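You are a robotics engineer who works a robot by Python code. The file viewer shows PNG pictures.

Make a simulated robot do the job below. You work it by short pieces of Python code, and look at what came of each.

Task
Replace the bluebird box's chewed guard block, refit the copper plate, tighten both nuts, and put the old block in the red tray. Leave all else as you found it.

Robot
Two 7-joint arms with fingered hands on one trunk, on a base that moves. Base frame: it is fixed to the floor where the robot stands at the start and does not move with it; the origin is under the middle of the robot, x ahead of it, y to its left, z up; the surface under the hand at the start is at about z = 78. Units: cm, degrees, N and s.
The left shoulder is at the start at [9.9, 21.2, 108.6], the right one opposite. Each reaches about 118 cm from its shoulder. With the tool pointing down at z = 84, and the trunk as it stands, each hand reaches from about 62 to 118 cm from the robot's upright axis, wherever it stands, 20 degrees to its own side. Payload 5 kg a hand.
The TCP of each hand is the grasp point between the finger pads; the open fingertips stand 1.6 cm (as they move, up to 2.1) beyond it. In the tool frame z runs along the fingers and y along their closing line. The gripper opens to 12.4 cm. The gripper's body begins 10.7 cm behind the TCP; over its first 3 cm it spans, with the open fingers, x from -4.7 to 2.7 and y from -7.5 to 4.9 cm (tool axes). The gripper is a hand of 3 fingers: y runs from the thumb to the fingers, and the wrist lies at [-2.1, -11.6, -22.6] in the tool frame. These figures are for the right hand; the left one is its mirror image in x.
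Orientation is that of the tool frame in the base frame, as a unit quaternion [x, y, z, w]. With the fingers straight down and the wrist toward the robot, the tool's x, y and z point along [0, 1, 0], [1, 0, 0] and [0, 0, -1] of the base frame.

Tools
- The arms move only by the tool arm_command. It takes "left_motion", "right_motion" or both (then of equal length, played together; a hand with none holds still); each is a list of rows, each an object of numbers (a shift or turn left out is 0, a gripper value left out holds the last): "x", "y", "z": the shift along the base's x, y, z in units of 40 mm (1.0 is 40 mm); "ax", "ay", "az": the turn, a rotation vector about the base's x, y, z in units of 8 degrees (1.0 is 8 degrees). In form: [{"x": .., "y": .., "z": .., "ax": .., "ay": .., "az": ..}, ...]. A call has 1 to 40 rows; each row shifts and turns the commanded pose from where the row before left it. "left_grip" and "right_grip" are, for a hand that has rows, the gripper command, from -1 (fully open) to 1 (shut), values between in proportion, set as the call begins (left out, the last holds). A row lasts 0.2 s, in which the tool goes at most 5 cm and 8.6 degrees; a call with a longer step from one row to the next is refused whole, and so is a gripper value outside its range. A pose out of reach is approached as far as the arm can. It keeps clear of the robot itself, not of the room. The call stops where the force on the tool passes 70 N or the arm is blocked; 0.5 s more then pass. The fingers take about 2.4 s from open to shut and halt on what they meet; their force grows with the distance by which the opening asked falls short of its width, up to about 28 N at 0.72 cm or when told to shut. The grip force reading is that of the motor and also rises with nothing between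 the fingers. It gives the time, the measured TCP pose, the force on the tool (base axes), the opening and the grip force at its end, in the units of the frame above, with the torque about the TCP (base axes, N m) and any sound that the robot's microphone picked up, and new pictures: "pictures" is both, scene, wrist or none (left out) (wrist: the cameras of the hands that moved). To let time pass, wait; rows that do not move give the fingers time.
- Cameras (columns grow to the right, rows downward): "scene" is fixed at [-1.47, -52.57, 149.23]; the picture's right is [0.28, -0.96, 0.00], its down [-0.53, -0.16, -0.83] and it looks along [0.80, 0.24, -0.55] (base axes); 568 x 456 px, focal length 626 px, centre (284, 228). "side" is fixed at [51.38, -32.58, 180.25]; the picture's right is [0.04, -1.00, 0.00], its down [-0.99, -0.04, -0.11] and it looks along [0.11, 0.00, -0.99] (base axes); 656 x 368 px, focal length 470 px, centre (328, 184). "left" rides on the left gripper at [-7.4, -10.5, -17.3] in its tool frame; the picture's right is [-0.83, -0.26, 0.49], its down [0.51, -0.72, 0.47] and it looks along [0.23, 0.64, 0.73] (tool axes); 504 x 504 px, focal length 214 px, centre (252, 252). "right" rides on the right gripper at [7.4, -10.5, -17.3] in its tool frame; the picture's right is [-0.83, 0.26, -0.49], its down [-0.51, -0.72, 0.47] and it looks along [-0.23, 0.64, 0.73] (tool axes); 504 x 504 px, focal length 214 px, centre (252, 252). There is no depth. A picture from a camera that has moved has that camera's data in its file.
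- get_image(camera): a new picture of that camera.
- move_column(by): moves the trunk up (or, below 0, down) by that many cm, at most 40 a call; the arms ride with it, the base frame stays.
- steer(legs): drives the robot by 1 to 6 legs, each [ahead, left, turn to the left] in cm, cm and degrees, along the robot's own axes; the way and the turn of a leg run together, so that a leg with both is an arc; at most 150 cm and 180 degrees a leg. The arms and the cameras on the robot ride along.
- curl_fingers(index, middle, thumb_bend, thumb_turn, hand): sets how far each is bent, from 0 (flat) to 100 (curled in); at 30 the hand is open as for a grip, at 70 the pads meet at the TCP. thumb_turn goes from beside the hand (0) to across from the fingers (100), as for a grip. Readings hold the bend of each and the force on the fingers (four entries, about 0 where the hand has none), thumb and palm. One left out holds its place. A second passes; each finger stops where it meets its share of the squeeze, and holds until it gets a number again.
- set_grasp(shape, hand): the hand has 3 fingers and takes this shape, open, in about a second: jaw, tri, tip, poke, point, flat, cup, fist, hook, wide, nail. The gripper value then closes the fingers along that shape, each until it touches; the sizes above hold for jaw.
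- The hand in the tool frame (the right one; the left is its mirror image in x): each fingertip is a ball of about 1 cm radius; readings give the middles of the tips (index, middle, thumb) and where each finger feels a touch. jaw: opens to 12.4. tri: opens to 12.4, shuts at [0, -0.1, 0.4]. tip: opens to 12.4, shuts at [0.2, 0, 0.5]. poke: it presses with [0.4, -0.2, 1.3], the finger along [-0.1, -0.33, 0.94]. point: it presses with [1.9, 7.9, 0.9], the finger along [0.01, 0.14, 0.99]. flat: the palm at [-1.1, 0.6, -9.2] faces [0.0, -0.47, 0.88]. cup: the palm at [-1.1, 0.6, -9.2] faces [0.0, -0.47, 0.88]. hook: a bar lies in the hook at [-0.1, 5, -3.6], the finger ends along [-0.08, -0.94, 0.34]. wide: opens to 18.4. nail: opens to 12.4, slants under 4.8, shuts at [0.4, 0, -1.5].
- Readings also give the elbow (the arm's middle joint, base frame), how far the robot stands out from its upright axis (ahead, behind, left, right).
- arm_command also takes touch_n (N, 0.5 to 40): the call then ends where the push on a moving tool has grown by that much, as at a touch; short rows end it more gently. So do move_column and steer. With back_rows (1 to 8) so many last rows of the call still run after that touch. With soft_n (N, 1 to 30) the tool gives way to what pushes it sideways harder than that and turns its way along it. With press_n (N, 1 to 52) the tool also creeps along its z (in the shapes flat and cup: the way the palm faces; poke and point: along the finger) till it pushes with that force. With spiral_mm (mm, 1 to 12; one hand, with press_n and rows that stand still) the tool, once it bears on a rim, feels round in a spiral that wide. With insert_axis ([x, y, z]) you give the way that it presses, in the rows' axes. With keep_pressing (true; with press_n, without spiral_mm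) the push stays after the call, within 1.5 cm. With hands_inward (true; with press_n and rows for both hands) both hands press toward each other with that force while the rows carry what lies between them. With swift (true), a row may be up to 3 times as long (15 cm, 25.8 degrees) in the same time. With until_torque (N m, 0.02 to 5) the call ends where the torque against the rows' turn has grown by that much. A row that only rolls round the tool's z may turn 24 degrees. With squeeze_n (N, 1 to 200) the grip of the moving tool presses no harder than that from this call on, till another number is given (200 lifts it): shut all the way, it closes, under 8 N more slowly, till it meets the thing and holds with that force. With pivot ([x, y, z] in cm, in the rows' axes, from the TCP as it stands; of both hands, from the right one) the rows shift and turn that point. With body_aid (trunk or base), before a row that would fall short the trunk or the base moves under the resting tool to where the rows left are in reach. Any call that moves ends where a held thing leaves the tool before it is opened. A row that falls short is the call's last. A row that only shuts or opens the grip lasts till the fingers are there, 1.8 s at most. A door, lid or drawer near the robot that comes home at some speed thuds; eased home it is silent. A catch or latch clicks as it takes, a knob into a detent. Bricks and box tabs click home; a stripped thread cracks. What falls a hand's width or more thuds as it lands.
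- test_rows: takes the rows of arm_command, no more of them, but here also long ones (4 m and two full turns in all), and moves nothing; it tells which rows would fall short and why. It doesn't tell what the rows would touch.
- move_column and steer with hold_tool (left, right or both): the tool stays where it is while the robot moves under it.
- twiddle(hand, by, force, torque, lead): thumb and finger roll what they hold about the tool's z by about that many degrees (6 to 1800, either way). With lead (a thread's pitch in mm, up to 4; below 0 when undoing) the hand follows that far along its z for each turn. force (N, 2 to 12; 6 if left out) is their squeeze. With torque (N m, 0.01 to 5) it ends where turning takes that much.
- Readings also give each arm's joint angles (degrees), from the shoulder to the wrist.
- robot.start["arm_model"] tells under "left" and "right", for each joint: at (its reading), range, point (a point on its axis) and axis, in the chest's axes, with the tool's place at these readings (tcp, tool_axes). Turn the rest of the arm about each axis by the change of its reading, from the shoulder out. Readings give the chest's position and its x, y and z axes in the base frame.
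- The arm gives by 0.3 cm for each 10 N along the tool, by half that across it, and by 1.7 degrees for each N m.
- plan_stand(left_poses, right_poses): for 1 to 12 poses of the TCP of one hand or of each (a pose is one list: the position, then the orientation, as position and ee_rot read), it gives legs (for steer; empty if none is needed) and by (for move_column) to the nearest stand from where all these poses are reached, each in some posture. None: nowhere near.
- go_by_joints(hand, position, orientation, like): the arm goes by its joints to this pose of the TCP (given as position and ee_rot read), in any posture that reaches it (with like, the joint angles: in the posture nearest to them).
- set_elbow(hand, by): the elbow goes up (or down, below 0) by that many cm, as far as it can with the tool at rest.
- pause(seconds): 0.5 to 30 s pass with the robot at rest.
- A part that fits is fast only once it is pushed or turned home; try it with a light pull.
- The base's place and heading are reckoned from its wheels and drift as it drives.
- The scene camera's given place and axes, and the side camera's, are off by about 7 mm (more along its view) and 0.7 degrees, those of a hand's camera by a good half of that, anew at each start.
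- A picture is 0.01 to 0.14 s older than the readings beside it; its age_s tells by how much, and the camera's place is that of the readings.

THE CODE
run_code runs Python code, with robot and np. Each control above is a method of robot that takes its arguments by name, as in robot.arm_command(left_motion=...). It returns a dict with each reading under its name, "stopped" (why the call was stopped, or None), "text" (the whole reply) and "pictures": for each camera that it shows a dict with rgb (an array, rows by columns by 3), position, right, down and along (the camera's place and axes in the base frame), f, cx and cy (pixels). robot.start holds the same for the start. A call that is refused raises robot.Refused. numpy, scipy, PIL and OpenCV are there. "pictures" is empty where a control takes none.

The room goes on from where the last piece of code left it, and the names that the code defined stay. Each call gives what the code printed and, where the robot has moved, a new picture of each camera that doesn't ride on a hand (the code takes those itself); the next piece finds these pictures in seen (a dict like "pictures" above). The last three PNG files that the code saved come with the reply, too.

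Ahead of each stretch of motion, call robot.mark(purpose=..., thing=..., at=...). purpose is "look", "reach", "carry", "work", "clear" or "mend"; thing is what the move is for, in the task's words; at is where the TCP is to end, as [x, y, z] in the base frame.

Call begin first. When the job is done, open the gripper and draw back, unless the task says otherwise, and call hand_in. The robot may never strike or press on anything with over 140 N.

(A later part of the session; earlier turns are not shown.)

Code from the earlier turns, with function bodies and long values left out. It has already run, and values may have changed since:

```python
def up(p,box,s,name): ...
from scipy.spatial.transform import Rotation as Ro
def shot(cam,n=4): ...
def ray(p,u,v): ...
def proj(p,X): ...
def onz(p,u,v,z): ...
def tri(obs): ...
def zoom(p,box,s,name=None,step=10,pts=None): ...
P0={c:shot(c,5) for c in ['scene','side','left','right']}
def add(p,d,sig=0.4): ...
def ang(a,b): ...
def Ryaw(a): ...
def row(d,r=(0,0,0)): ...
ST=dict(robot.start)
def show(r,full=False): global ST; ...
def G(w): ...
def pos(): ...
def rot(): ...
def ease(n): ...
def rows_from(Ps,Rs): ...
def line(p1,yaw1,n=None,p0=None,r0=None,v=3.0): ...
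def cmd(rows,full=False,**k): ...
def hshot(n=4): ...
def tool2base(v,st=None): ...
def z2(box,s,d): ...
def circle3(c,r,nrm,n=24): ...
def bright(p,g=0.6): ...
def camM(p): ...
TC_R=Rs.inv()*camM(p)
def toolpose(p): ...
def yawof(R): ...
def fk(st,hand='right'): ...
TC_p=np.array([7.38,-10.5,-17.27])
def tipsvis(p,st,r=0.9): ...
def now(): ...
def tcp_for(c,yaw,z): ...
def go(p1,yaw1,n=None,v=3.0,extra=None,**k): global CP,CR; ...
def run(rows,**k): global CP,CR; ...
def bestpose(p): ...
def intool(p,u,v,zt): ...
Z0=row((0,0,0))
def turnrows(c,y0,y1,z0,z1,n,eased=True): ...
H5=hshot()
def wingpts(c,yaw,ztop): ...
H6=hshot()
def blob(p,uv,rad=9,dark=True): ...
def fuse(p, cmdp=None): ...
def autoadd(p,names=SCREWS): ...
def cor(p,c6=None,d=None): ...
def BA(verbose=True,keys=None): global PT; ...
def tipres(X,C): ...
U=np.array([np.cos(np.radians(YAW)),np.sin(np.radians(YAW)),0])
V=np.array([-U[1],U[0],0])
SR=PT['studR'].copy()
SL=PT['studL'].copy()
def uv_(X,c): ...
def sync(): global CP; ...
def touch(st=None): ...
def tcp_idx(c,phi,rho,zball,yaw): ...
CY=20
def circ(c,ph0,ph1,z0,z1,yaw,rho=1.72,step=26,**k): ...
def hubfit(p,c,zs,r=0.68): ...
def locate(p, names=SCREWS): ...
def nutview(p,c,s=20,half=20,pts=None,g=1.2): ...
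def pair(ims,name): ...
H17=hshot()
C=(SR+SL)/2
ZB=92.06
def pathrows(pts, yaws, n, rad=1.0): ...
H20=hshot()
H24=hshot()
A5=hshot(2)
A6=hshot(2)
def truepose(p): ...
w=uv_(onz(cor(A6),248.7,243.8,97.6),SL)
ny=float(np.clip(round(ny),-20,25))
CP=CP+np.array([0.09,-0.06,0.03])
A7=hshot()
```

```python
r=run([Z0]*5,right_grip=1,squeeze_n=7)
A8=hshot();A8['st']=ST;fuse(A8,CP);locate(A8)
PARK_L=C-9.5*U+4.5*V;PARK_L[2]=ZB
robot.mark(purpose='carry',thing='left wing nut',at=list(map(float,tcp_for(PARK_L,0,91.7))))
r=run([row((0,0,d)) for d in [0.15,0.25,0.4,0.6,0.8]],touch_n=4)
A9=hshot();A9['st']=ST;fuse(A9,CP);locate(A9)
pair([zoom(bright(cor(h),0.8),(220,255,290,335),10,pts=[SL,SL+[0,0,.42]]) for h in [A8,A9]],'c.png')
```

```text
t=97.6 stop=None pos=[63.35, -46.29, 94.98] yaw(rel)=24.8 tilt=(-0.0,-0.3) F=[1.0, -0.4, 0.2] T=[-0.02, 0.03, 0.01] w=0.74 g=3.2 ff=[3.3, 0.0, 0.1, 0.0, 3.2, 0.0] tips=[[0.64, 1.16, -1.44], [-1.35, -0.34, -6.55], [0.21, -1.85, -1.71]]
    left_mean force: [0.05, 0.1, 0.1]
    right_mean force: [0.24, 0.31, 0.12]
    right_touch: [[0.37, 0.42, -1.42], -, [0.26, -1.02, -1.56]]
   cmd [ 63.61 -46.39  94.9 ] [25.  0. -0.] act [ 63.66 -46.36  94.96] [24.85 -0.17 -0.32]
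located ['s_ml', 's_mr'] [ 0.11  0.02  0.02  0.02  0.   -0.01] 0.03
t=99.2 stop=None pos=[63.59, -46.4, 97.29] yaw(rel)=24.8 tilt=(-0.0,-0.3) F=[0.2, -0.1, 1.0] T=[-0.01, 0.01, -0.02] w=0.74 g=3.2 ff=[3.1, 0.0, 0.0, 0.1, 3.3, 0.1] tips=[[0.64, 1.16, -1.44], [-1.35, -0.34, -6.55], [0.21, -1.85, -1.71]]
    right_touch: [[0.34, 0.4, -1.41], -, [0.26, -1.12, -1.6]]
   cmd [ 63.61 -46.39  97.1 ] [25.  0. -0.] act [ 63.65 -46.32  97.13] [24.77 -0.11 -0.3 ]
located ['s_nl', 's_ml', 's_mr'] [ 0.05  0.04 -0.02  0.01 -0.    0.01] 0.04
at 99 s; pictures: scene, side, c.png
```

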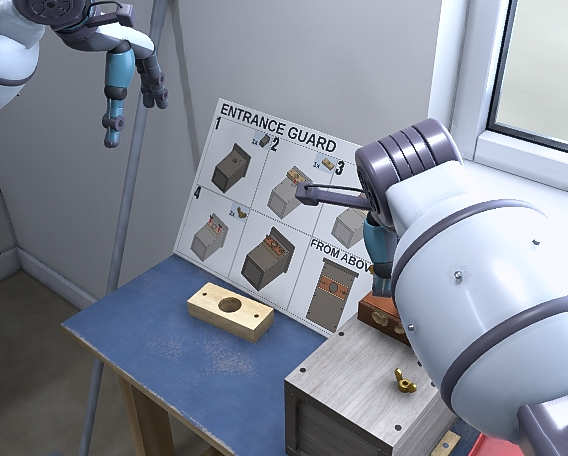

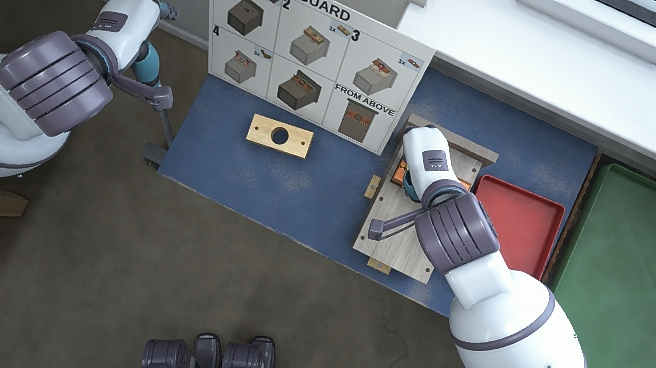

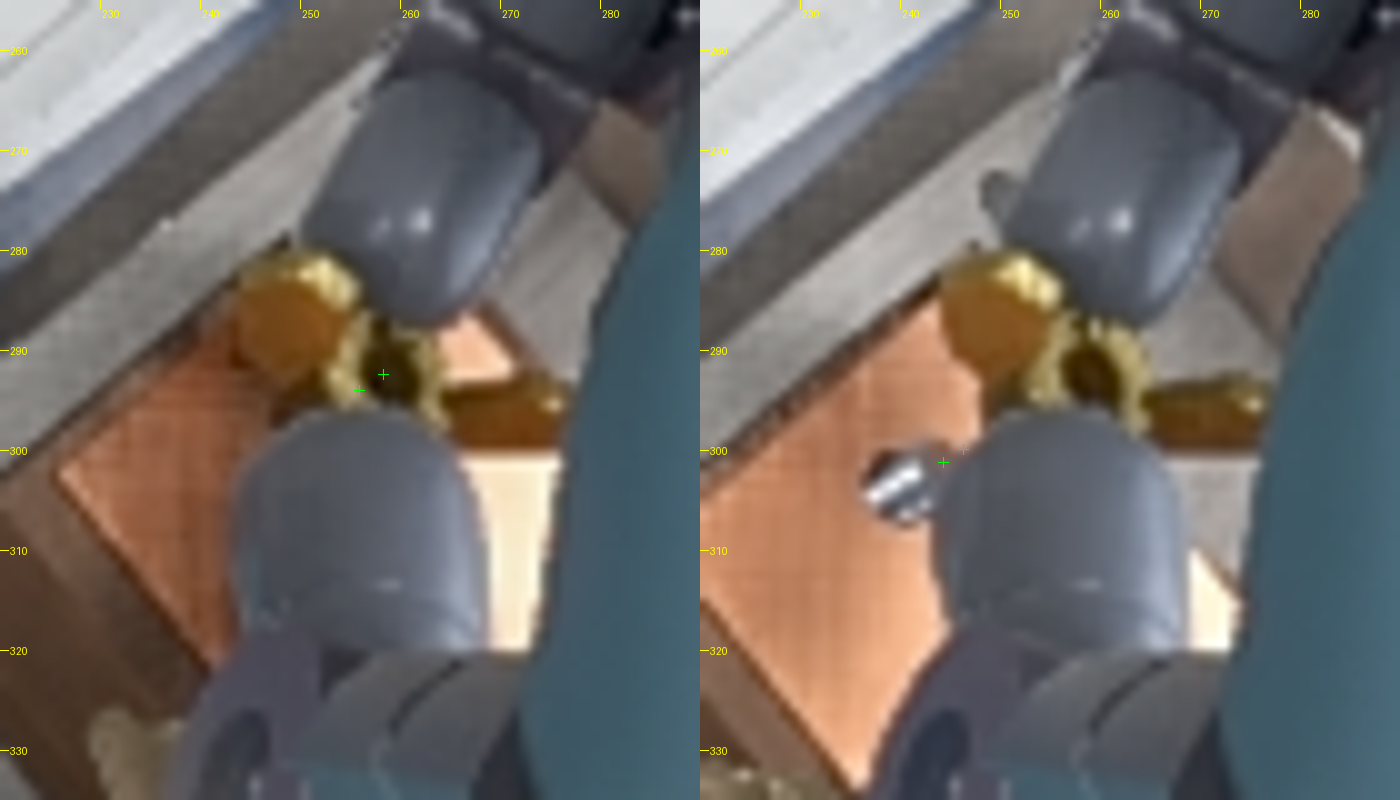

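```python
PC=np.array([0.32,-0.3,0])
run(pathrows([tcp_for(PARK_L+0.6*U,2,96.4),tcp_for(PARK_L,0,94.2),tcp_for(PARK_L,0,92.25)],[2,0,0],12))
r=run([row((0,0,-0.12))]*8,touch_n=2)
sync();print(CP)
A10=hshot();A10['st']=ST;fuse(A10);locate(A10)
zoom(bright(cor(A10),0.8),(220,255,290,335),10,'c.png')
```

```text
t=102.0 stop=None pos=[54.36, -43.22, 92.31] yaw(rel)=0.1 tilt=(-0.2,-0.0) F=[-0.8, 0.3, -0.4] T=[-0.01, 0.01, 0.0] w=0.65 g=3.6 ff=[2.8, 0.0, 0.1, 0.0, 3.1, 0.0] tips=[[0.66, 1.12, -1.3], [-1.35, -0.34, -6.55], [0.22, -1.81, -1.73]]
    right_touch: [[0.29, 0.46, -1.41], -, [0.31, -0.85, -1.58]]
   cmd [ 54.52 -43.26  92.25] [-0.  0. -0.] act [ 54.39 -43.23  92.3 ] [ 0.17 -0.1  -0.13]
t=104.0 stop=stopped in row 8 (right hand): the force on the tool changed by as much as was asked; the commanded pose now lies on the row's line, as far along as the tool got pos=[54.47, -43.22, 91.56] yaw(rel)=0.1 tilt=(-0.2,-0.0) F=[0.5, 0.5, 0.0] T=[0.01, -0.02, -0.07] w=0.64 g=3.3 ff=[3.3, 0.0, 0.0, 0.0, 3.0, 0.0] tips=[[0.66, 1.12, -1.3], [-1.3, -0.41, -6.51], [0.22, -1.81, -1.73]]
    right_touch: [[0.41, 0.46, -1.27], -, [0.31, -0.9, -1.64]]
   cmd [ 54.52 -43.26  91.29] [-0.  0. -0.] act [ 54.48 -43.18  91.64] [ 0.16 -0.3  -0.19]
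[ 54.52374697 -43.26385647  91.60053011]
located ['s_nl', 's_ml', 's_nr'] [ 0.01  0.02  0.06  0.02 -0.01 -0.05] 0.11
at 104 s; pictures: scene, side, c.png
```

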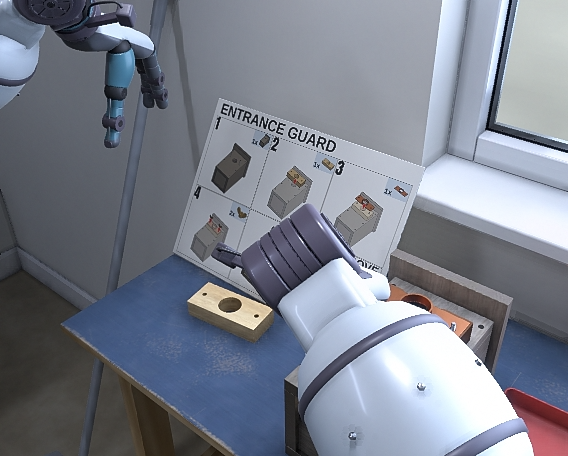

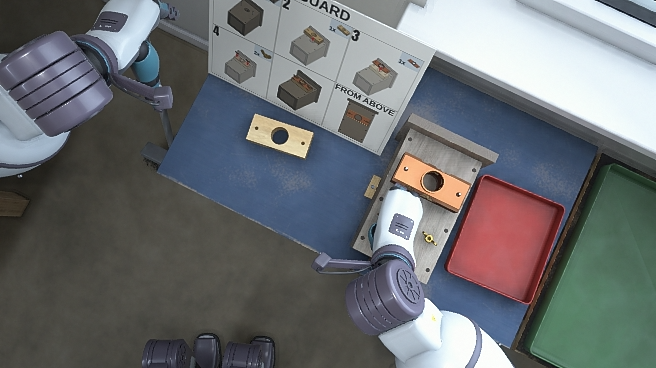

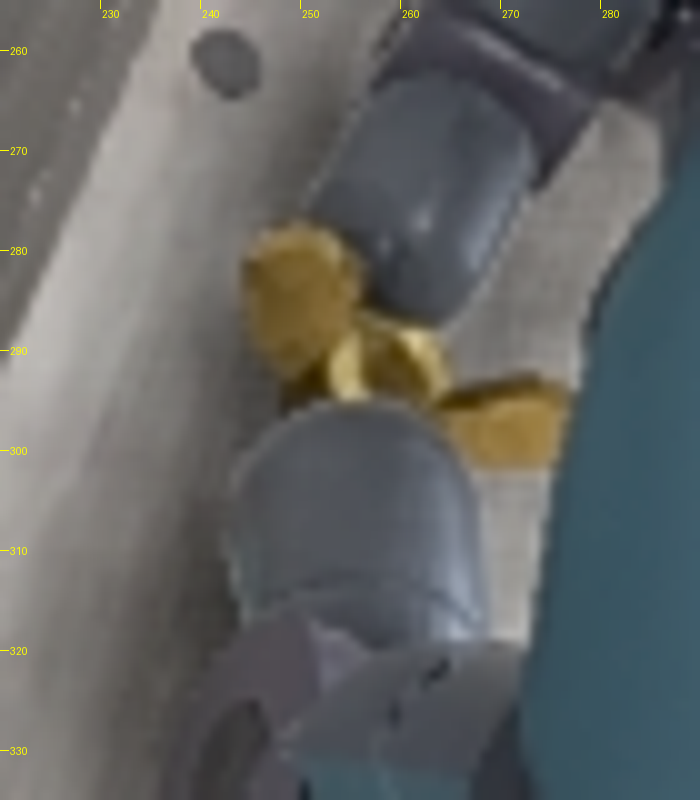

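```python
robot.mark(purpose='clear',thing='left wing nut',at=list(map(float,CP+[0,0,7.2])))
run([Z0,Z0,Z0]+[row((0,0,d)) for d in [0.4,0.9,1.8,2.3,1.8]],right_grip=G(2.3))
A11=hshot();A11['st']=ST;fuse(A11,CP);locate(A11)
PC=np.array([-0.3,-0.1,0])
COL=PT['col'].copy();print(COL,C)
robot.mark(purpose='reach',thing='copper plate',at=list(map(float,tcp_for(C,0,96.6))))
show(robot.set_grasp(shape='jaw',hand='right'))
go(tcp_for(C,0,99.0),0,n=7,right_grip=G(5.6))
A12=hshot();A12['st']=ST;fuse(A12,CP);locate(A12);print(truepose(A12)[0]-CP)
pair([nutview(A11,PARK_L+[0,0,.95],17,g=.9),zoom(bright(cor(A12),0.9),(160,220,310,370),5,pts=[SL,SR,COL]+tipsvis(A12,ST))],'c.png')
```

```text
t=106.9 stop=None pos=[54.22, -43.27, 98.83] yaw(rel)=0.1 tilt=(-0.2,-0.0) F=[-0.6, 0.6, -0.5] T=[0.01, 0.01, 0.0] w=2.45 g=0.1 ff=[0.0, 0.0, 0.1, 0.0, 0.2, 0.1] tips=[[0.49, 2.22, -1.39], [-1.33, -0.45, -5.61], [0.3, -2.2, -1.74]]
   cmd [ 54.52 -43.26  98.8 ] [-0.  0. -0.] act [ 54.41 -43.31  98.71] [ 0.3  -0.23 -0.17]
located ['s_nl', 's_ml', 's_fl', 's_nr'] [0.05 0.06 0.05 0.02 0.01 0.01] 0.12
[ 61.26980917 -50.63959714  96.14213399] [ 61.29392855 -50.76565901  96.07726158]
t=107.8 stop=None pos=[54.22, -43.25, 98.79] yaw(rel)=0.1 tilt=(-0.2,-0.0) F=[0.6, -0.3, 0.2] T=[0.01, -0.03, 0.01] w=11.42 g=0.1 ff=[0.0, 0.0, 0.1, 0.0, 0.0, 0.1] tips=[[0.87, 7.0, 0.37], [-1.65, 6.26, 0.47], [0.06, -7.08, 0.28]]
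t=109.8 stop=None pos=[61.37, -50.49, 99.05] yaw(rel)=0.1 tilt=(-0.1,0.1) F=[0.5, 0.1, 0.0] T=[0.05, -0.01, -0.01] w=5.62 g=0.0 ff=[0.0, 0.1, 0.1, 0.1, 0.0, 0.1] tips=[[0.85, 3.84, 0.5], [-1.59, 3.84, 0.37], [0.06, -3.81, 0.43]]
   cmd [ 61.51 -50.53  99.  ] [-0.  0. -0.] act [ 61.37 -50.48  99.06] [ 0.23 -0.08 -0.12]
located ['s_nl', 's_ml', 's_fl', 's_mr'] [ 0.07  0.02 -0.01  0.02 -0.   -0.01] 0.1
[-0.01474963  0.04588516  0.02499368]
at 110 s; pictures: scene, side, c.png
```

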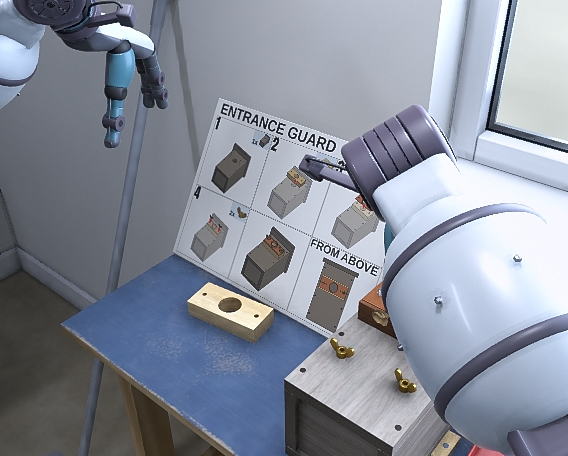

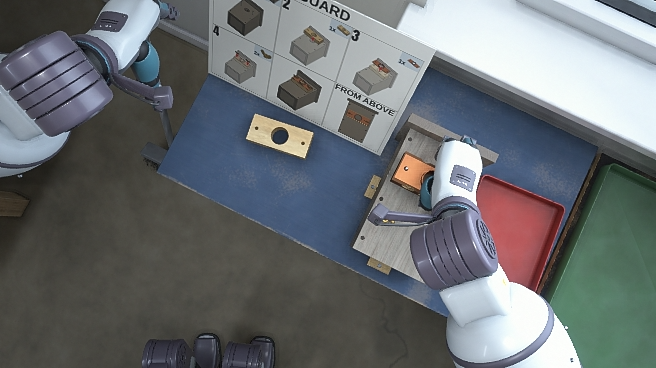

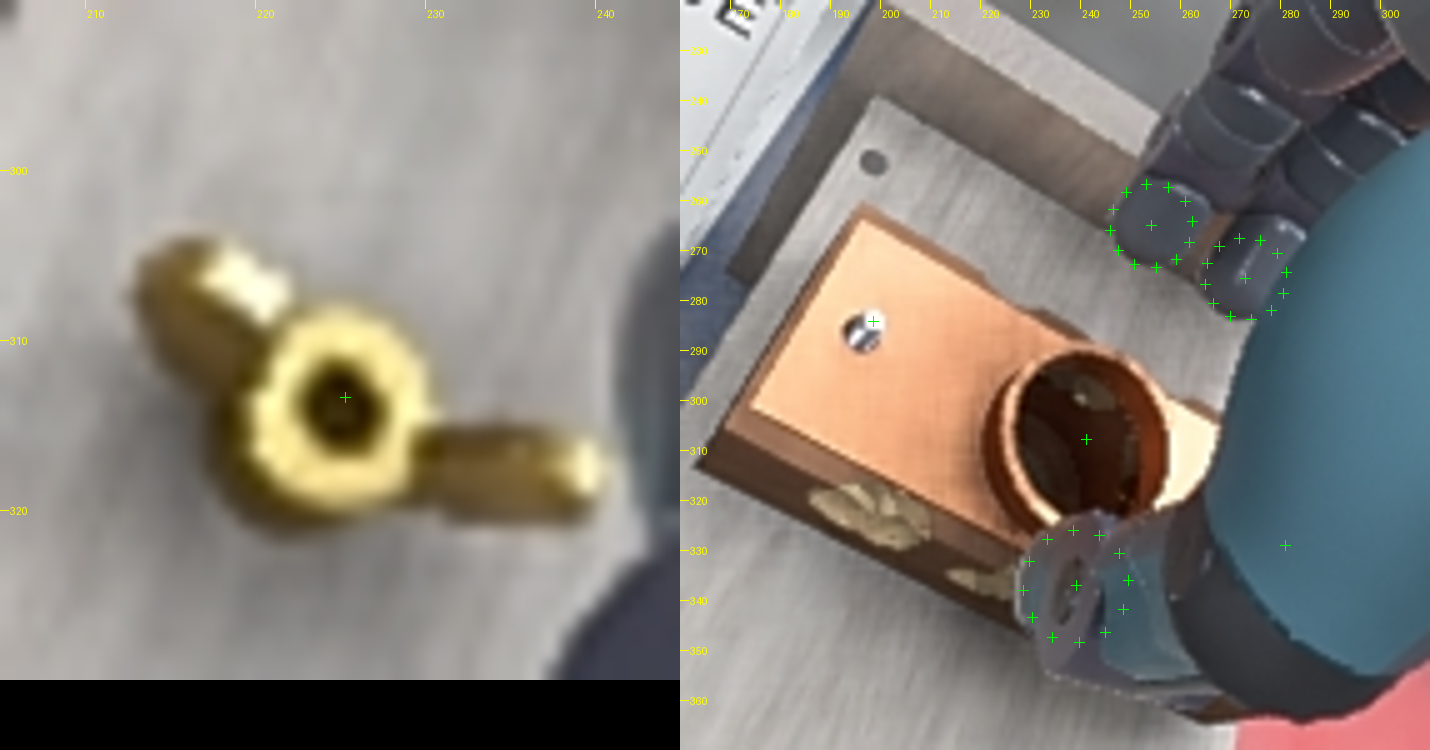

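```python
PC=np.array([-0.33,-0.1,0])
go(tcp_for(C,0,96.58),0,n=4)
r=run([Z0]*6,right_grip=1,squeeze_n=9)
A13=hshot();A13['st']=ST;fuse(A13,CP);locate(A13);print(truepose(A13)[0]-CP)
PLATE_CP=CP.copy()
zoom(bright(cor(A13),0.9),(160,220,310,370),7,'c.png',pts=[SL,SR,COL])
```

```text
t=111.0 stop=None pos=[61.42, -50.44, 96.65] yaw(rel)=0.1 tilt=(-0.2,-0.0) F=[-0.1, 0.3, -0.3] T=[0.04, -0.02, 0.03] w=5.63 g=0.0 ff=[0.0, 0.0, 0.0, 0.0, 0.0, 0.0] tips=[[0.84, 3.74, 0.48], [-1.59, 3.84, 0.37], [-0.01, -3.87, 0.41]]
   cmd [ 61.52 -50.5   96.58] [-0.  0. -0.] act [ 61.51 -50.4   96.59] [ 0.35 -0.23 -0.13]
t=113.3 stop=None pos=[61.43, -50.45, 96.7] yaw(rel)=0.2 tilt=(-0.3,-0.2) F=[-0.6, -0.4, 1.1] T=[-0.03, -0.02, 0.05] w=3.31 g=9.1 ff=[4.9, 4.5, 0.0, 0.0, 8.9, 0.0] tips=[[0.89, 2.39, 0.52], [-1.62, 2.62, 0.49], [-0.03, -2.94, 0.42]]
    left_mean force: [0.05, 0.06, -0.03]
    right_mean force: [0.24, 0.02, 0.52]
    right_touch: [[0.71, 1.81, 0.53], [-1.98, 2.26, 1.32], [-0.2, -2.26, 0.47]]
   cmd [ 61.52 -50.5   96.58] [-0.  0. -0.] act [ 61.53 -50.42  96.65] [ 0.39 -0.31 -0.23]
located ['s_nl', 's_ml', 's_fl', 's_mr'] [ 0.05  0.01  0.01 -0.02  0.04  0.03] 0.18
[0.01682743 0.04618953 0.08152625]
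at 113 s; pictures: scene, side, c.png
```

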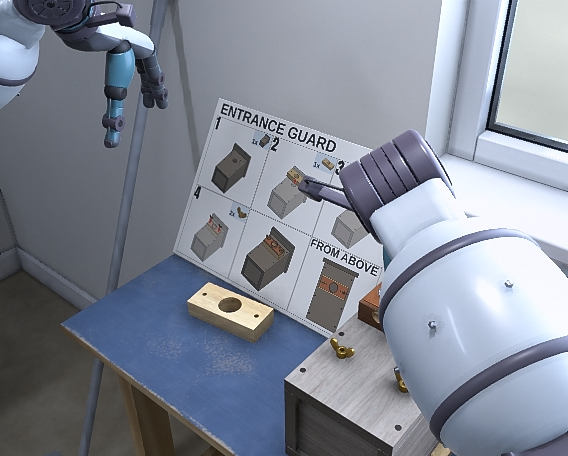

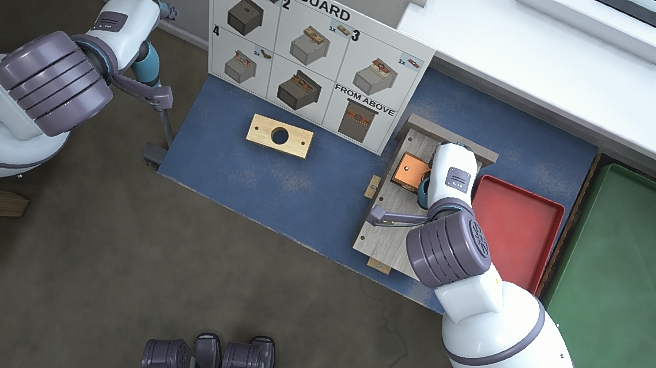

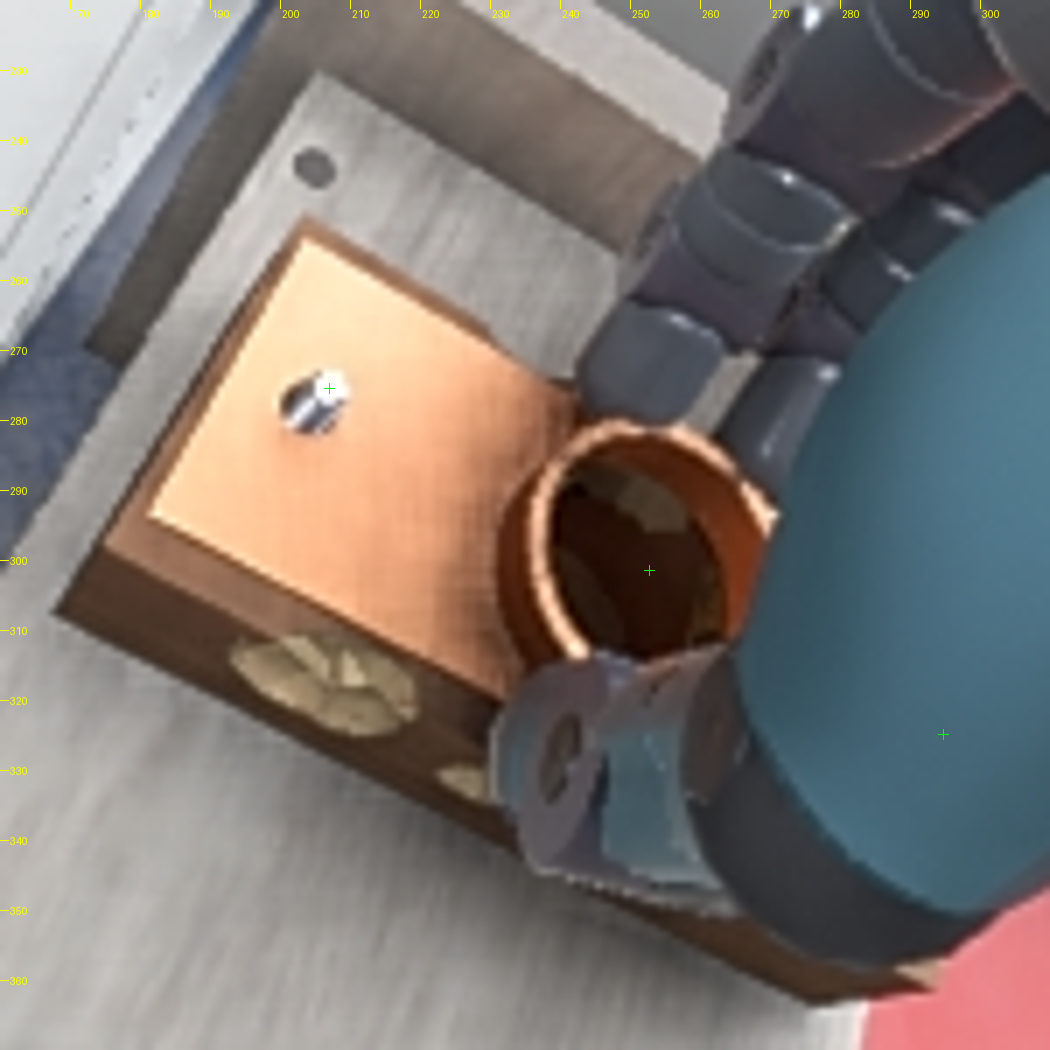

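```python
PARK_P=C-14.0*U;PARK_P[2]=ZB
robot.mark(purpose='carry',thing='copper plate',at=list(map(float,tcp_for(PARK_P,0,93.7))))
r=run([row((0,0,d)) for d in [0.15,0.25,0.35,0.45,0.6,0.6]],touch_n=6)
A14=hshot();A14['st']=ST;fuse(A14,CP);locate(A14);print(truepose(A14)[0]-CP)
pair([zoom(bright(cor(h),0.9),(160,220,300,370),5,pts=[SL,SR,COL]) for h in [A13,A14]],'c.png')
```

```text
t=115.1 stop=None pos=[61.29, -50.55, 99.1] yaw(rel)=0.2 tilt=(-0.2,-0.1) F=[-0.2, 0.1, -1.7] T=[0.01, 0.01, -0.02] w=3.27 g=9.0 ff=[5.1, 3.8, 0.0, 0.0, 8.9, 0.1] tips=[[0.89, 2.39, 0.52], [-1.66, 2.62, 0.61], [0.03, -3.02, 0.37]]
    right_touch: [[0.65, 1.79, 0.45], [-1.82, 2.07, 1.18], [-0.2, -2.14, 0.44]]
   cmd [ 61.52 -50.5   98.98] [-0.  0. -0.] act [ 61.4  -50.51  98.95] [ 0.14 -0.22 -0.09]
located ['s_nl', 's_ml', 's_fl', 's_mr'] [0.1  0.07 0.02 0.01 0.   0.  ] 0.22
[-0.00903803  0.04596552  0.05362418]
at 115 s; pictures: scene, side, c.png
```

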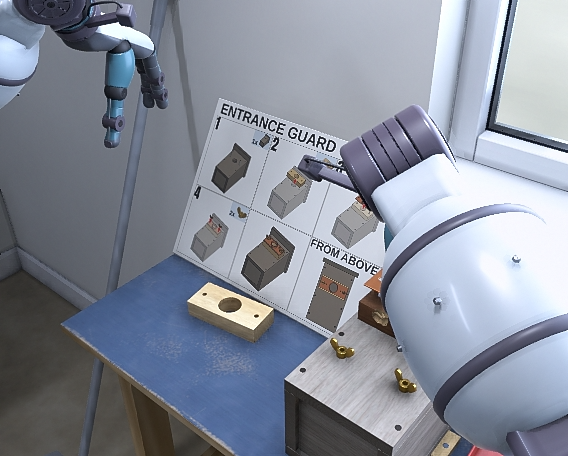

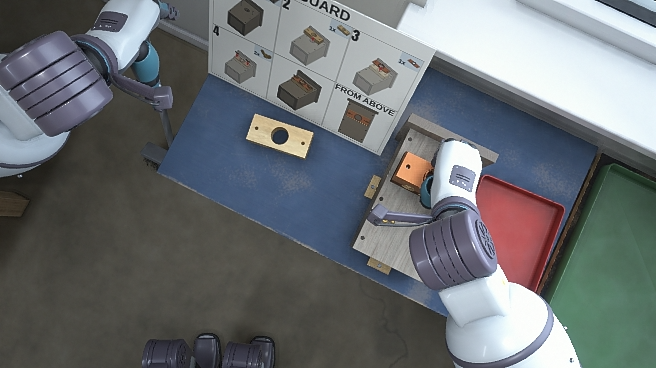

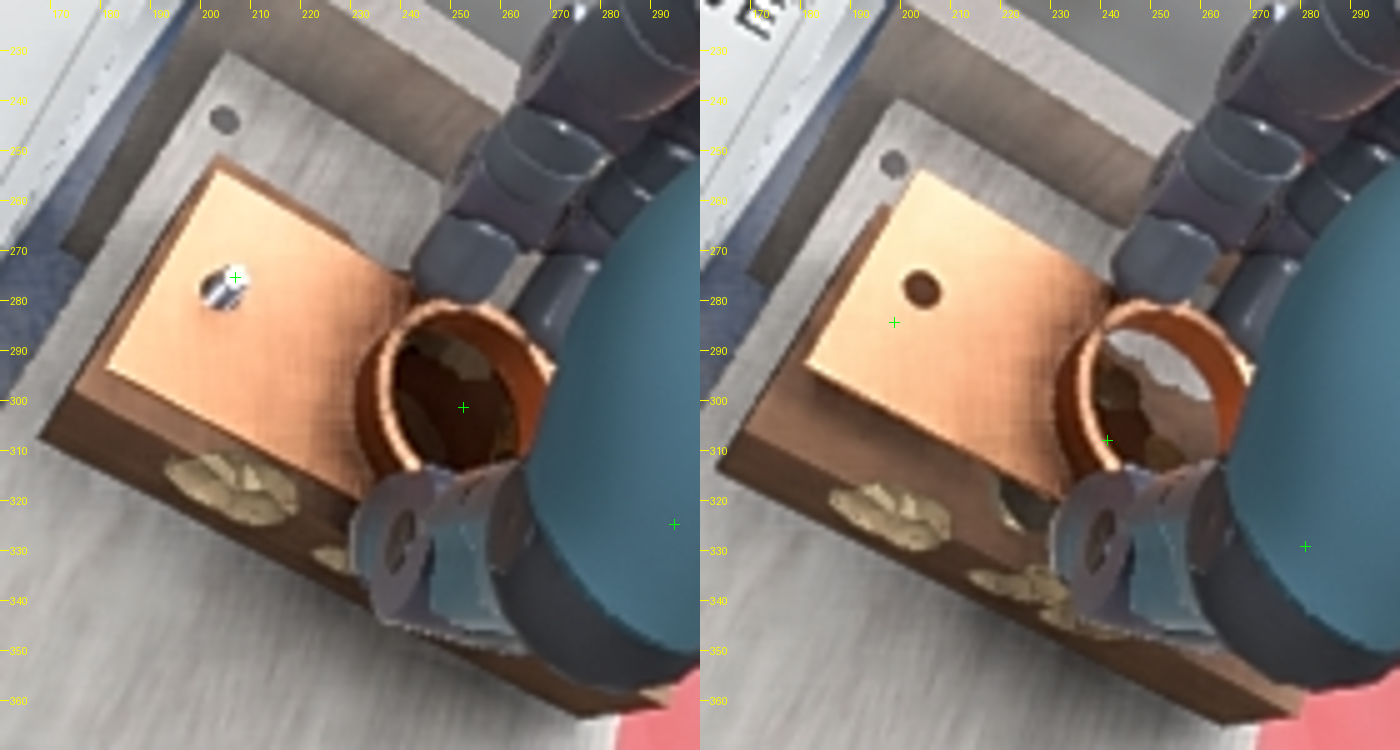

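```python
PC=np.array([-0.33,-0.1,0])
run(pathrows([tcp_for(PARK_P+1.2*U,0,98.2),tcp_for(PARK_P,0,96.0),tcp_for(PARK_P,0,94.3)],[0,0,0],12))
r=run([row((0,0,-0.12))]*9,touch_n=2.5)
sync();print(CP)
A15=hshot();A15['st']=ST;fuse(A15);locate(A15)
pair([zoom(bright(cor(h),0.9),(160,220,300,370),5) for h in [A14,A15]],'c.png')
```

```text
t=117.9 stop=None pos=[48.65, -44.92, 94.37] yaw(rel)=0.2 tilt=(0.3,0.2) F=[0.4, 0.0, -1.0] T=[-0.03, 0.02, -0.04] w=3.28 g=8.3 ff=[5.0, 4.2, 0.0, 0.1, 9.0, 0.0] tips=[[0.89, 2.39, 0.52], [-1.49, 2.56, 0.62], [0.12, -2.97, 0.4]]
    right_touch: [[0.71, 1.77, 0.51], [-1.88, 2.16, 1.14], [-0.18, -2.26, 0.4]]
   cmd [ 48.68 -44.92  94.3 ] [-0.  0. -0.] act [ 48.73 -44.96  94.43] [0.19 0.38 0.27]
t=120.5 stop=stopped in row 9 (right hand): the force on the tool changed by as much as was asked; the commanded pose now lies on the row's line, as far along as the tool got pos=[48.73, -44.97, 93.81] yaw(rel)=0.2 tilt=(0.3,0.2) F=[-0.7, -0.6, -0.9] T=[0.04, 0.01, 0.01] w=3.38 g=9.0 ff=[5.1, 4.9, 0.0, 0.0, 9.7, 0.0] tips=[[0.89, 2.39, 0.52], [-1.55, 2.65, 0.56], [0.02, -2.96, 0.4]]
    right_touch: [[0.67, 1.8, 0.54], [-1.67, 2.19, 1.32], [-0.07, -2.14, 0.42]]
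   cmd [ 48.68 -44.92  93.22] [-0.  0. -0.] act [ 48.95 -44.98  93.72] [0.26 0.31 0.26]
[ 48.6783807  -44.92041713  93.7671354 ]
located ['s_nl', 's_ml'] [-0.03 -0.03 -0.04 -0.01 -0.01 -0.01] 0.13
at 120 s; pictures: scene, side, c.png
```

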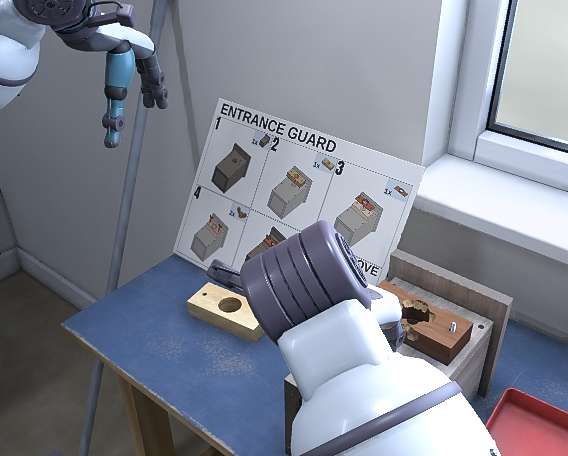

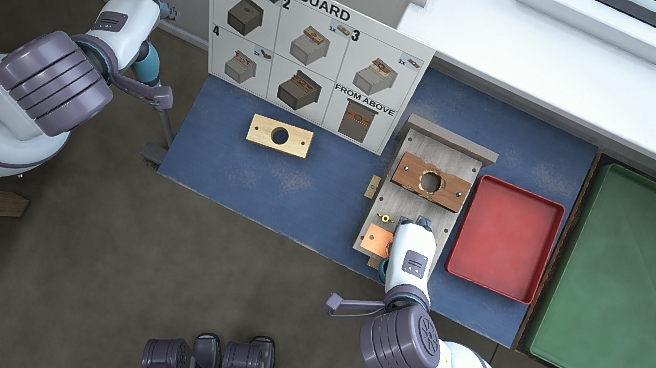

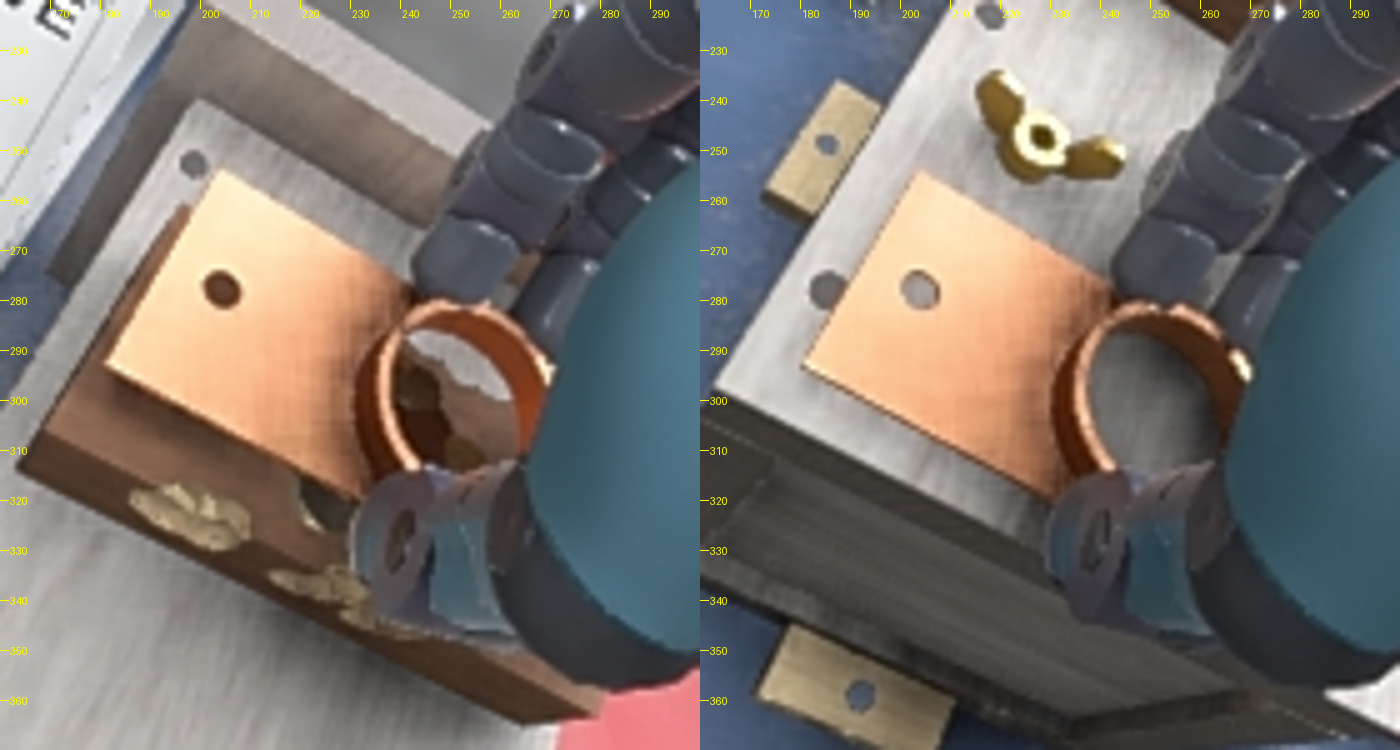

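```python
PLATE_PARK_CP=CP.copy()
robot.mark(purpose='clear',thing='copper plate',at=list(map(float,CP+[0,0,3.4])))
run([Z0,Z0,Z0]+[row((0,0,d)) for d in [0.6,1.3,1.5]],right_grip=G(5.3))
B1=hshot();B1['st']=ST;fuse(B1,CP);locate(B1)
PC=np.array([-0.2,-0.1,0])
robot.mark(purpose='reach',thing='old guard block',at=list(map(float,tcp_for(C,0,94.3))))
run(pathrows([tcp_for(C-7*U,0,98.3),tcp_for(C,0,97.6)],[0,0],8),right_grip=G(7.6))
B2=hshot();B2['st']=ST;fuse(B2,CP);locate(B2)
pair([zoom(bright(cor(h),0.9),(160,220,310,380),4.6,pts=tipsvis(h,h['st'])) for h in [B1,B2]],'c.png')
```

```text
t=123.1 stop=None pos=[48.69, -45.03, 96.91] yaw(rel)=0.2 tilt=(0.3,0.2) F=[0.6, 0.1, 0.3] T=[0.02, 0.0, 0.03] w=5.12 g=0.0 ff=[0.0, 0.1, 0.1, 0.0, 0.1, 0.1] tips=[[0.91, 3.65, 0.57], [-1.47, 3.55, 0.53], [0.03, -3.79, 0.44]]
   cmd [ 48.68 -44.92  97.17] [-0.  0. -0.] act [ 48.88 -44.96  96.96] [0.27 0.27 0.18]
located ['s_nl', 's_ml', 's_fl'] [ 0.04 -0.03  0.05  0.02  0.03  0.02] 0.18
t=125.2 stop=None pos=[61.44, -50.68, 97.45] yaw(rel)=0.2 tilt=(0.4,0.2) F=[-0.8, -0.4, 0.4] T=[0.02, 0.0, -0.03] w=7.76 g=0.1 ff=[0.0, 0.0, 0.1, 0.0, 0.0, 0.0] tips=[[0.91, 4.85, 0.58], [-1.59, 4.65, 0.45], [-0.02, -4.88, 0.43]]
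   cmd [ 61.47 -50.62  97.6 ] [-0.  0. -0.] act [ 61.46 -50.86  97.39] [0.18 0.52 0.21]
located ['s_ml', 's_fl', 's_mr'] [ 0.1  -0.   -0.01  0.02 -0.01 -0.01] 0.06
at 125 s; pictures: scene, side, c.png
```

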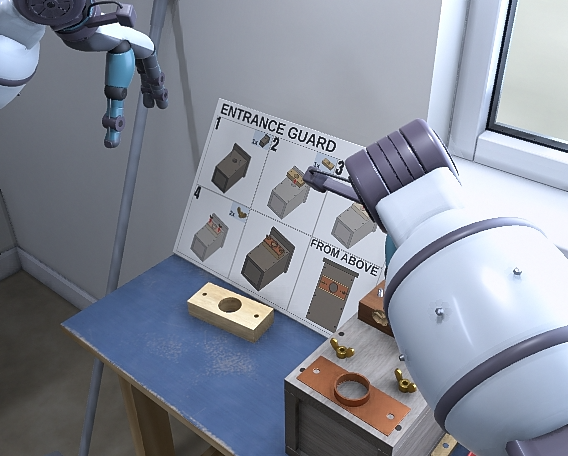

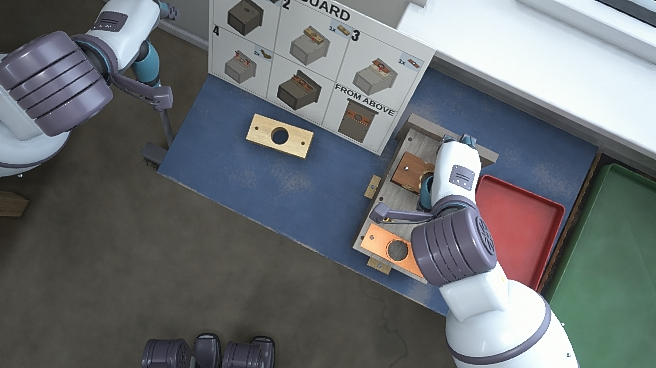

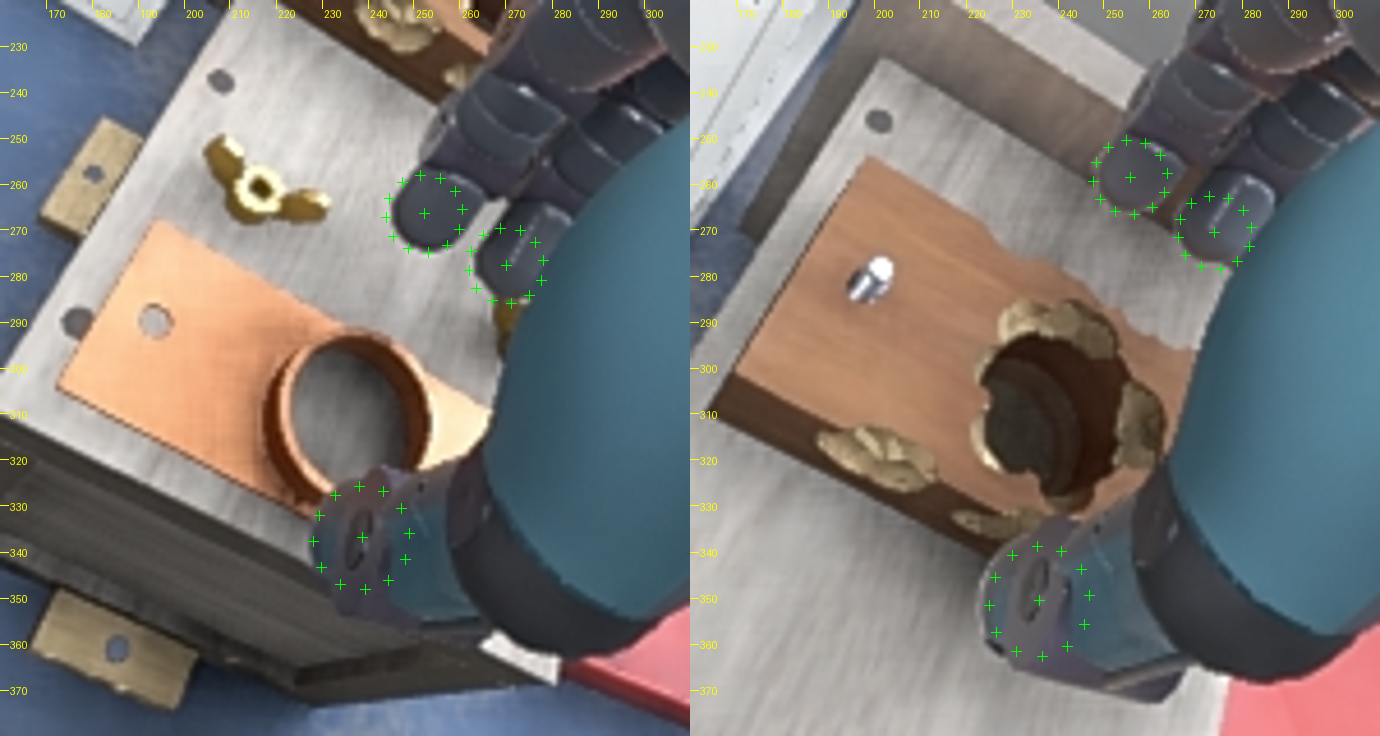

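```python
print(truepose(B2)[0]-CP,truepose(B1)[0]-[48.68,-44.92,97.17])
CP=CP+np.array([0.03,-0.05,-0.17])
go(tcp_for(C,0,94.1),0,n=4)
r=run([Z0]*5,right_grip=1,squeeze_n=12)
B3=hshot();B3['st']=ST;fuse(B3,CP);locate(B3);print(truepose(B3)[0]-CP,yawof(truepose(B3)[1]))
TRAY=np.mean([onz(cor(P0['side']),u,v,80.0) for u,v in [(483,173),(567,206),(443,270),(530,308)]],0);print('tray',TRAY,uv_(TRAY,C))
robot.mark(purpose='carry',thing='old guard block',at=[float(TRAY[0]),float(TRAY[1]),80.5])
r=run([row((0,0,d)) for d in [0.2,0.35,0.5,0.5,0.5,0.5,0.5,0.5,0.5,0.5,0.5,0.5]],touch_n=10)
B4=hshot();B4['st']=ST;fuse(B4,CP);locate(B4)
pair([zoom(bright(cor(h),0.9),(160,220,310,380),4.6,pts=[SL,SR]) for h in [B3,B4]],'c.png')
```

```text
[ 0.10154343 -0.09931874 -0.13135383] [ 0.11598628 -0.08496545 -0.10244592]
t=126.4 stop=None pos=[61.42, -50.68, 94.15] yaw(rel)=0.2 tilt=(0.3,0.2) F=[0.4, -0.1, 0.1] T=[-0.01, 0.01, -0.01] w=7.76 g=0.1 ff=[0.1, 0.0, 0.1, 0.0, 0.0, 0.0] tips=[[0.91, 4.85, 0.58], [-1.59, 4.65, 0.45], [-0.02, -4.88, 0.43]]
   cmd [ 61.47 -50.62  94.1 ] [-0.  0. -0.] act [ 61.61 -50.72  94.06] [0.17 0.32 0.15]
t=128.4 stop=None pos=[61.45, -50.67, 94.16] yaw(rel)=0.2 tilt=(0.4,0.3) F=[1.6, 0.6, -0.2] T=[-0.01, -0.02, 0.04] w=5.1 g=12.1 ff=[7.9, 5.8, 0.0, 0.0, 12.8, 0.0] tips=[[0.75, 3.31, 0.55], [-1.56, 3.31, 0.48], [0.0, -4.0, 0.32]]
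    left_mean force: [0.17, 0.01, -0.15]
    right_mean force: [0.15, -0.04, 0.03]
    right_touch: [[0.75, 2.61, 0.5], [-1.63, 2.51, 0.46], [0.05, -3.26, 0.46]]
   cmd [ 61.47 -50.62  94.1 ] [-0.  0. -0.] act [ 61.65 -50.71  94.06] [0.23 0.27 0.13]
located ['s_ml', 's_fl', 's_mr'] [ 0.1  -0.   -0.04  0.02 -0.01 -0.01] 0.07
[ 0.16692824 -0.04394106 -0.02878241] [0.26 0.33 0.18]
tray [ 51.64101421 -69.80147265  80.        ] [ -1.26 -21.31  80.  ]
t=131.2 stop=None pos=[61.42, -50.61, 99.7] yaw(rel)=0.2 tilt=(0.3,0.1) F=[-0.1, 0.4, -1.2] T=[-0.02, -0.02, 0.04] w=5.05 g=12.6 ff=[6.9, 5.5, 0.0, 0.1, 12.3, 0.0] tips=[[0.75, 3.31, 0.55], [-1.56, 3.31, 0.48], [0.0, -4.0, 0.32]]
    right_touch: [[0.84, 2.57, 0.51], [-1.51, 2.46, 0.51], [-0.15, -3.16, 0.4]]
   cmd [ 61.47 -50.62  99.65] [-0.  0. -0.] act [ 61.55 -50.69  99.76] [0.24 0.35 0.17]
located ['s_nl', 's_ml', 's_mr'] [ 0.12 -0.03 -0.02  0.02  0.01  0.  ] 0.24
at 131 s; pictures: scene, side, c.png
```

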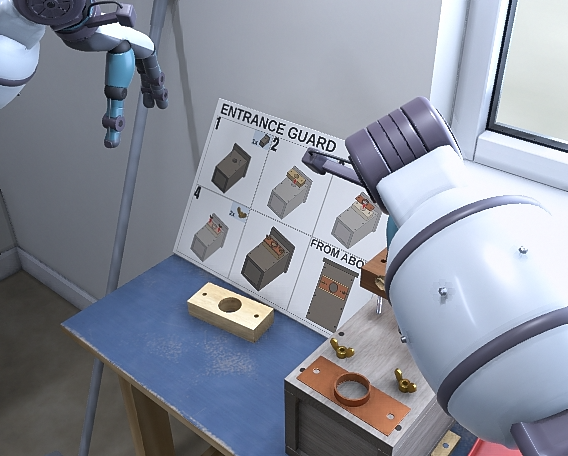

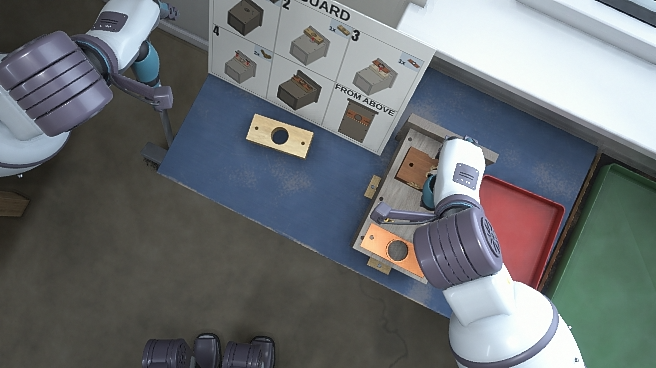

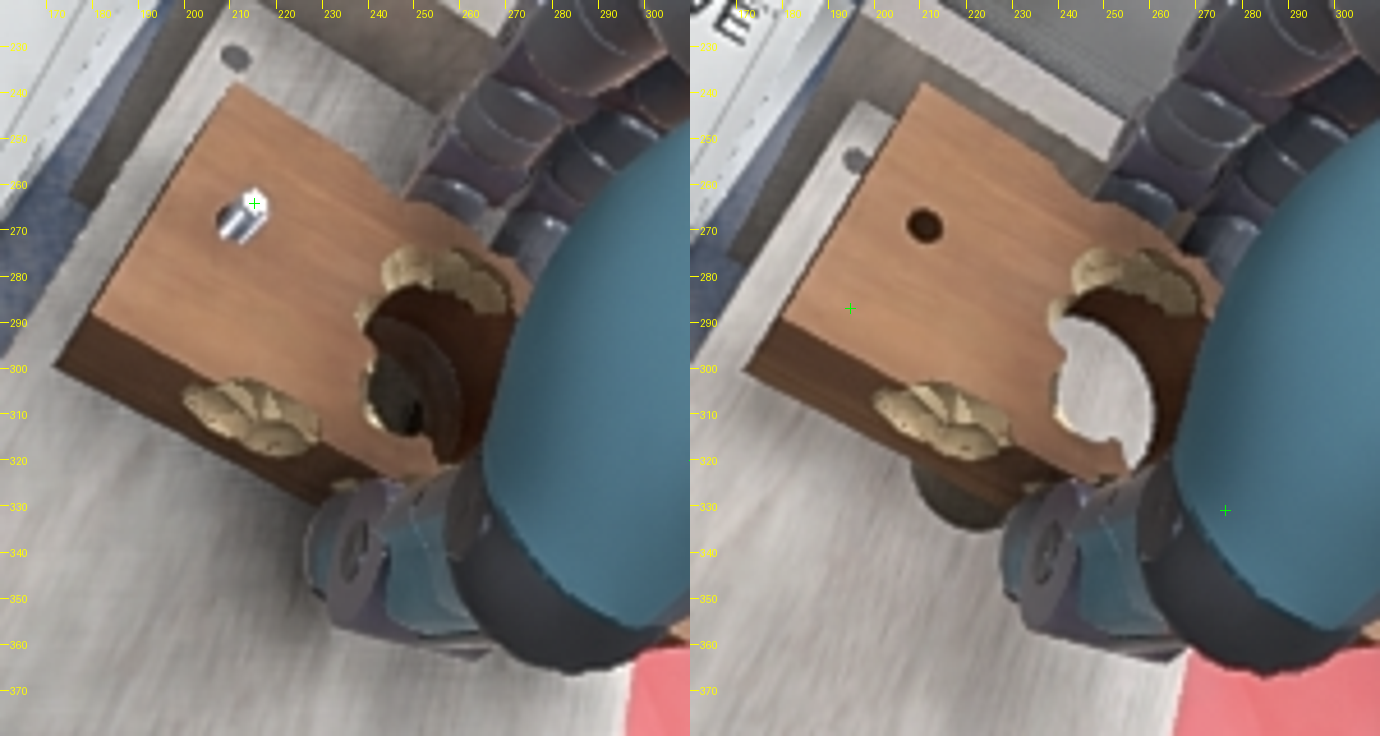

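```python
D=cor(P0['side'])
for nm,ob in [('FL',[(D,485,175),(cor(H5),259.5,344.5),(cor(H6),204,417.5)]),('NL',[(D,445,269),(cor(H5),120,456),(cor(H6),92.5,296.5)]),('FR',[(D,564.5,207.5),(cor(H5),319.5,452.5)])]:
    X,e=tri(ob);print(nm,uv_(X,C),e)
print([uv_(onz(D,u,v,79.8),C) for u,v in [(485,175),(564.5,207.5),(445,269),(527,303)]])
PC=np.array([-0.2,-0.3,0])
TR=C-1.3*U-21.3*V
rows=pathrows([tcp_for(C-12*V-0.6*U,2,99.3),tcp_for(C-19.6*V-1.2*U,3.5,95.0),tcp_for(TR,4,88),tcp_for(TR,4,81.6)],[2,3.5,4,4],16)
print(robot.test_rows(right_motion=rows)['text'])
P=CP+4*np.cumsum([[q['x'],q['y'],q['z']] for q in rows],0);print(np.array([uv_(p,C) for p in P]))
```

```text
FL [  8.57 -11.45  81.2 ] [array([-0.7,  0.8]), array([ 0.5, -0.8]), array([-0.3,  1.5])]
NL [-12.67 -12.71  80.2 ] [array([1.1, 0.7]), array([-1.7, -0.9]), array([1.3, 0.5])]
FR [ 10.07 -29.61  80.49] [array([0.2, 0.2]), array([-0.1, -0.5])]
[array([  9.14, -11.86,  79.8 ]), array([ 10.28, -29.85,  79.8 ]), array([-12.63, -12.54,  79.8 ]), array([-11.42, -30.77,  79.8 ])]
every row is in reach
right fingertips at the last pose, as now bent (base frame): [[55.3, -70.1, 81.1], [54.5, -72.4, 81.1], [48.2, -68.4, 81.3]]
[[ 9.000e-02 -8.300e-01  9.965e+01]
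 [ 6.000e-02 -2.290e+00  9.964e+01]
 [ 2.000e-02 -4.130e+00  9.961e+01]
 [-5.000e-02 -6.290e+00  9.955e+01]
 [-1.500e-01 -8.690e+00  9.946e+01]
 [-2.700e-01 -1.123e+01  9.933e+01]
 [-4.600e-01 -1.402e+01  9.881e+01]
 [-7.100e-01 -1.696e+01  9.734e+01]
 [-8.900e-01 -1.910e+01  9.543e+01]
 [-9.600e-01 -2.015e+01  9.320e+01]
 [-1.000e+00 -2.085e+01  9.043e+01]
 [-1.010e+00 -2.108e+01  8.788e+01]
 [-1.010e+00 -2.108e+01  8.576e+01]
 [-1.010e+00 -2.108e+01  8.397e+01]
 [-1.010e+00 -2.108e+01  8.258e+01]
 [-1.010e+00 -2.108e+01  8.160e+01]]
at 131 s; pictures: scene, side
```

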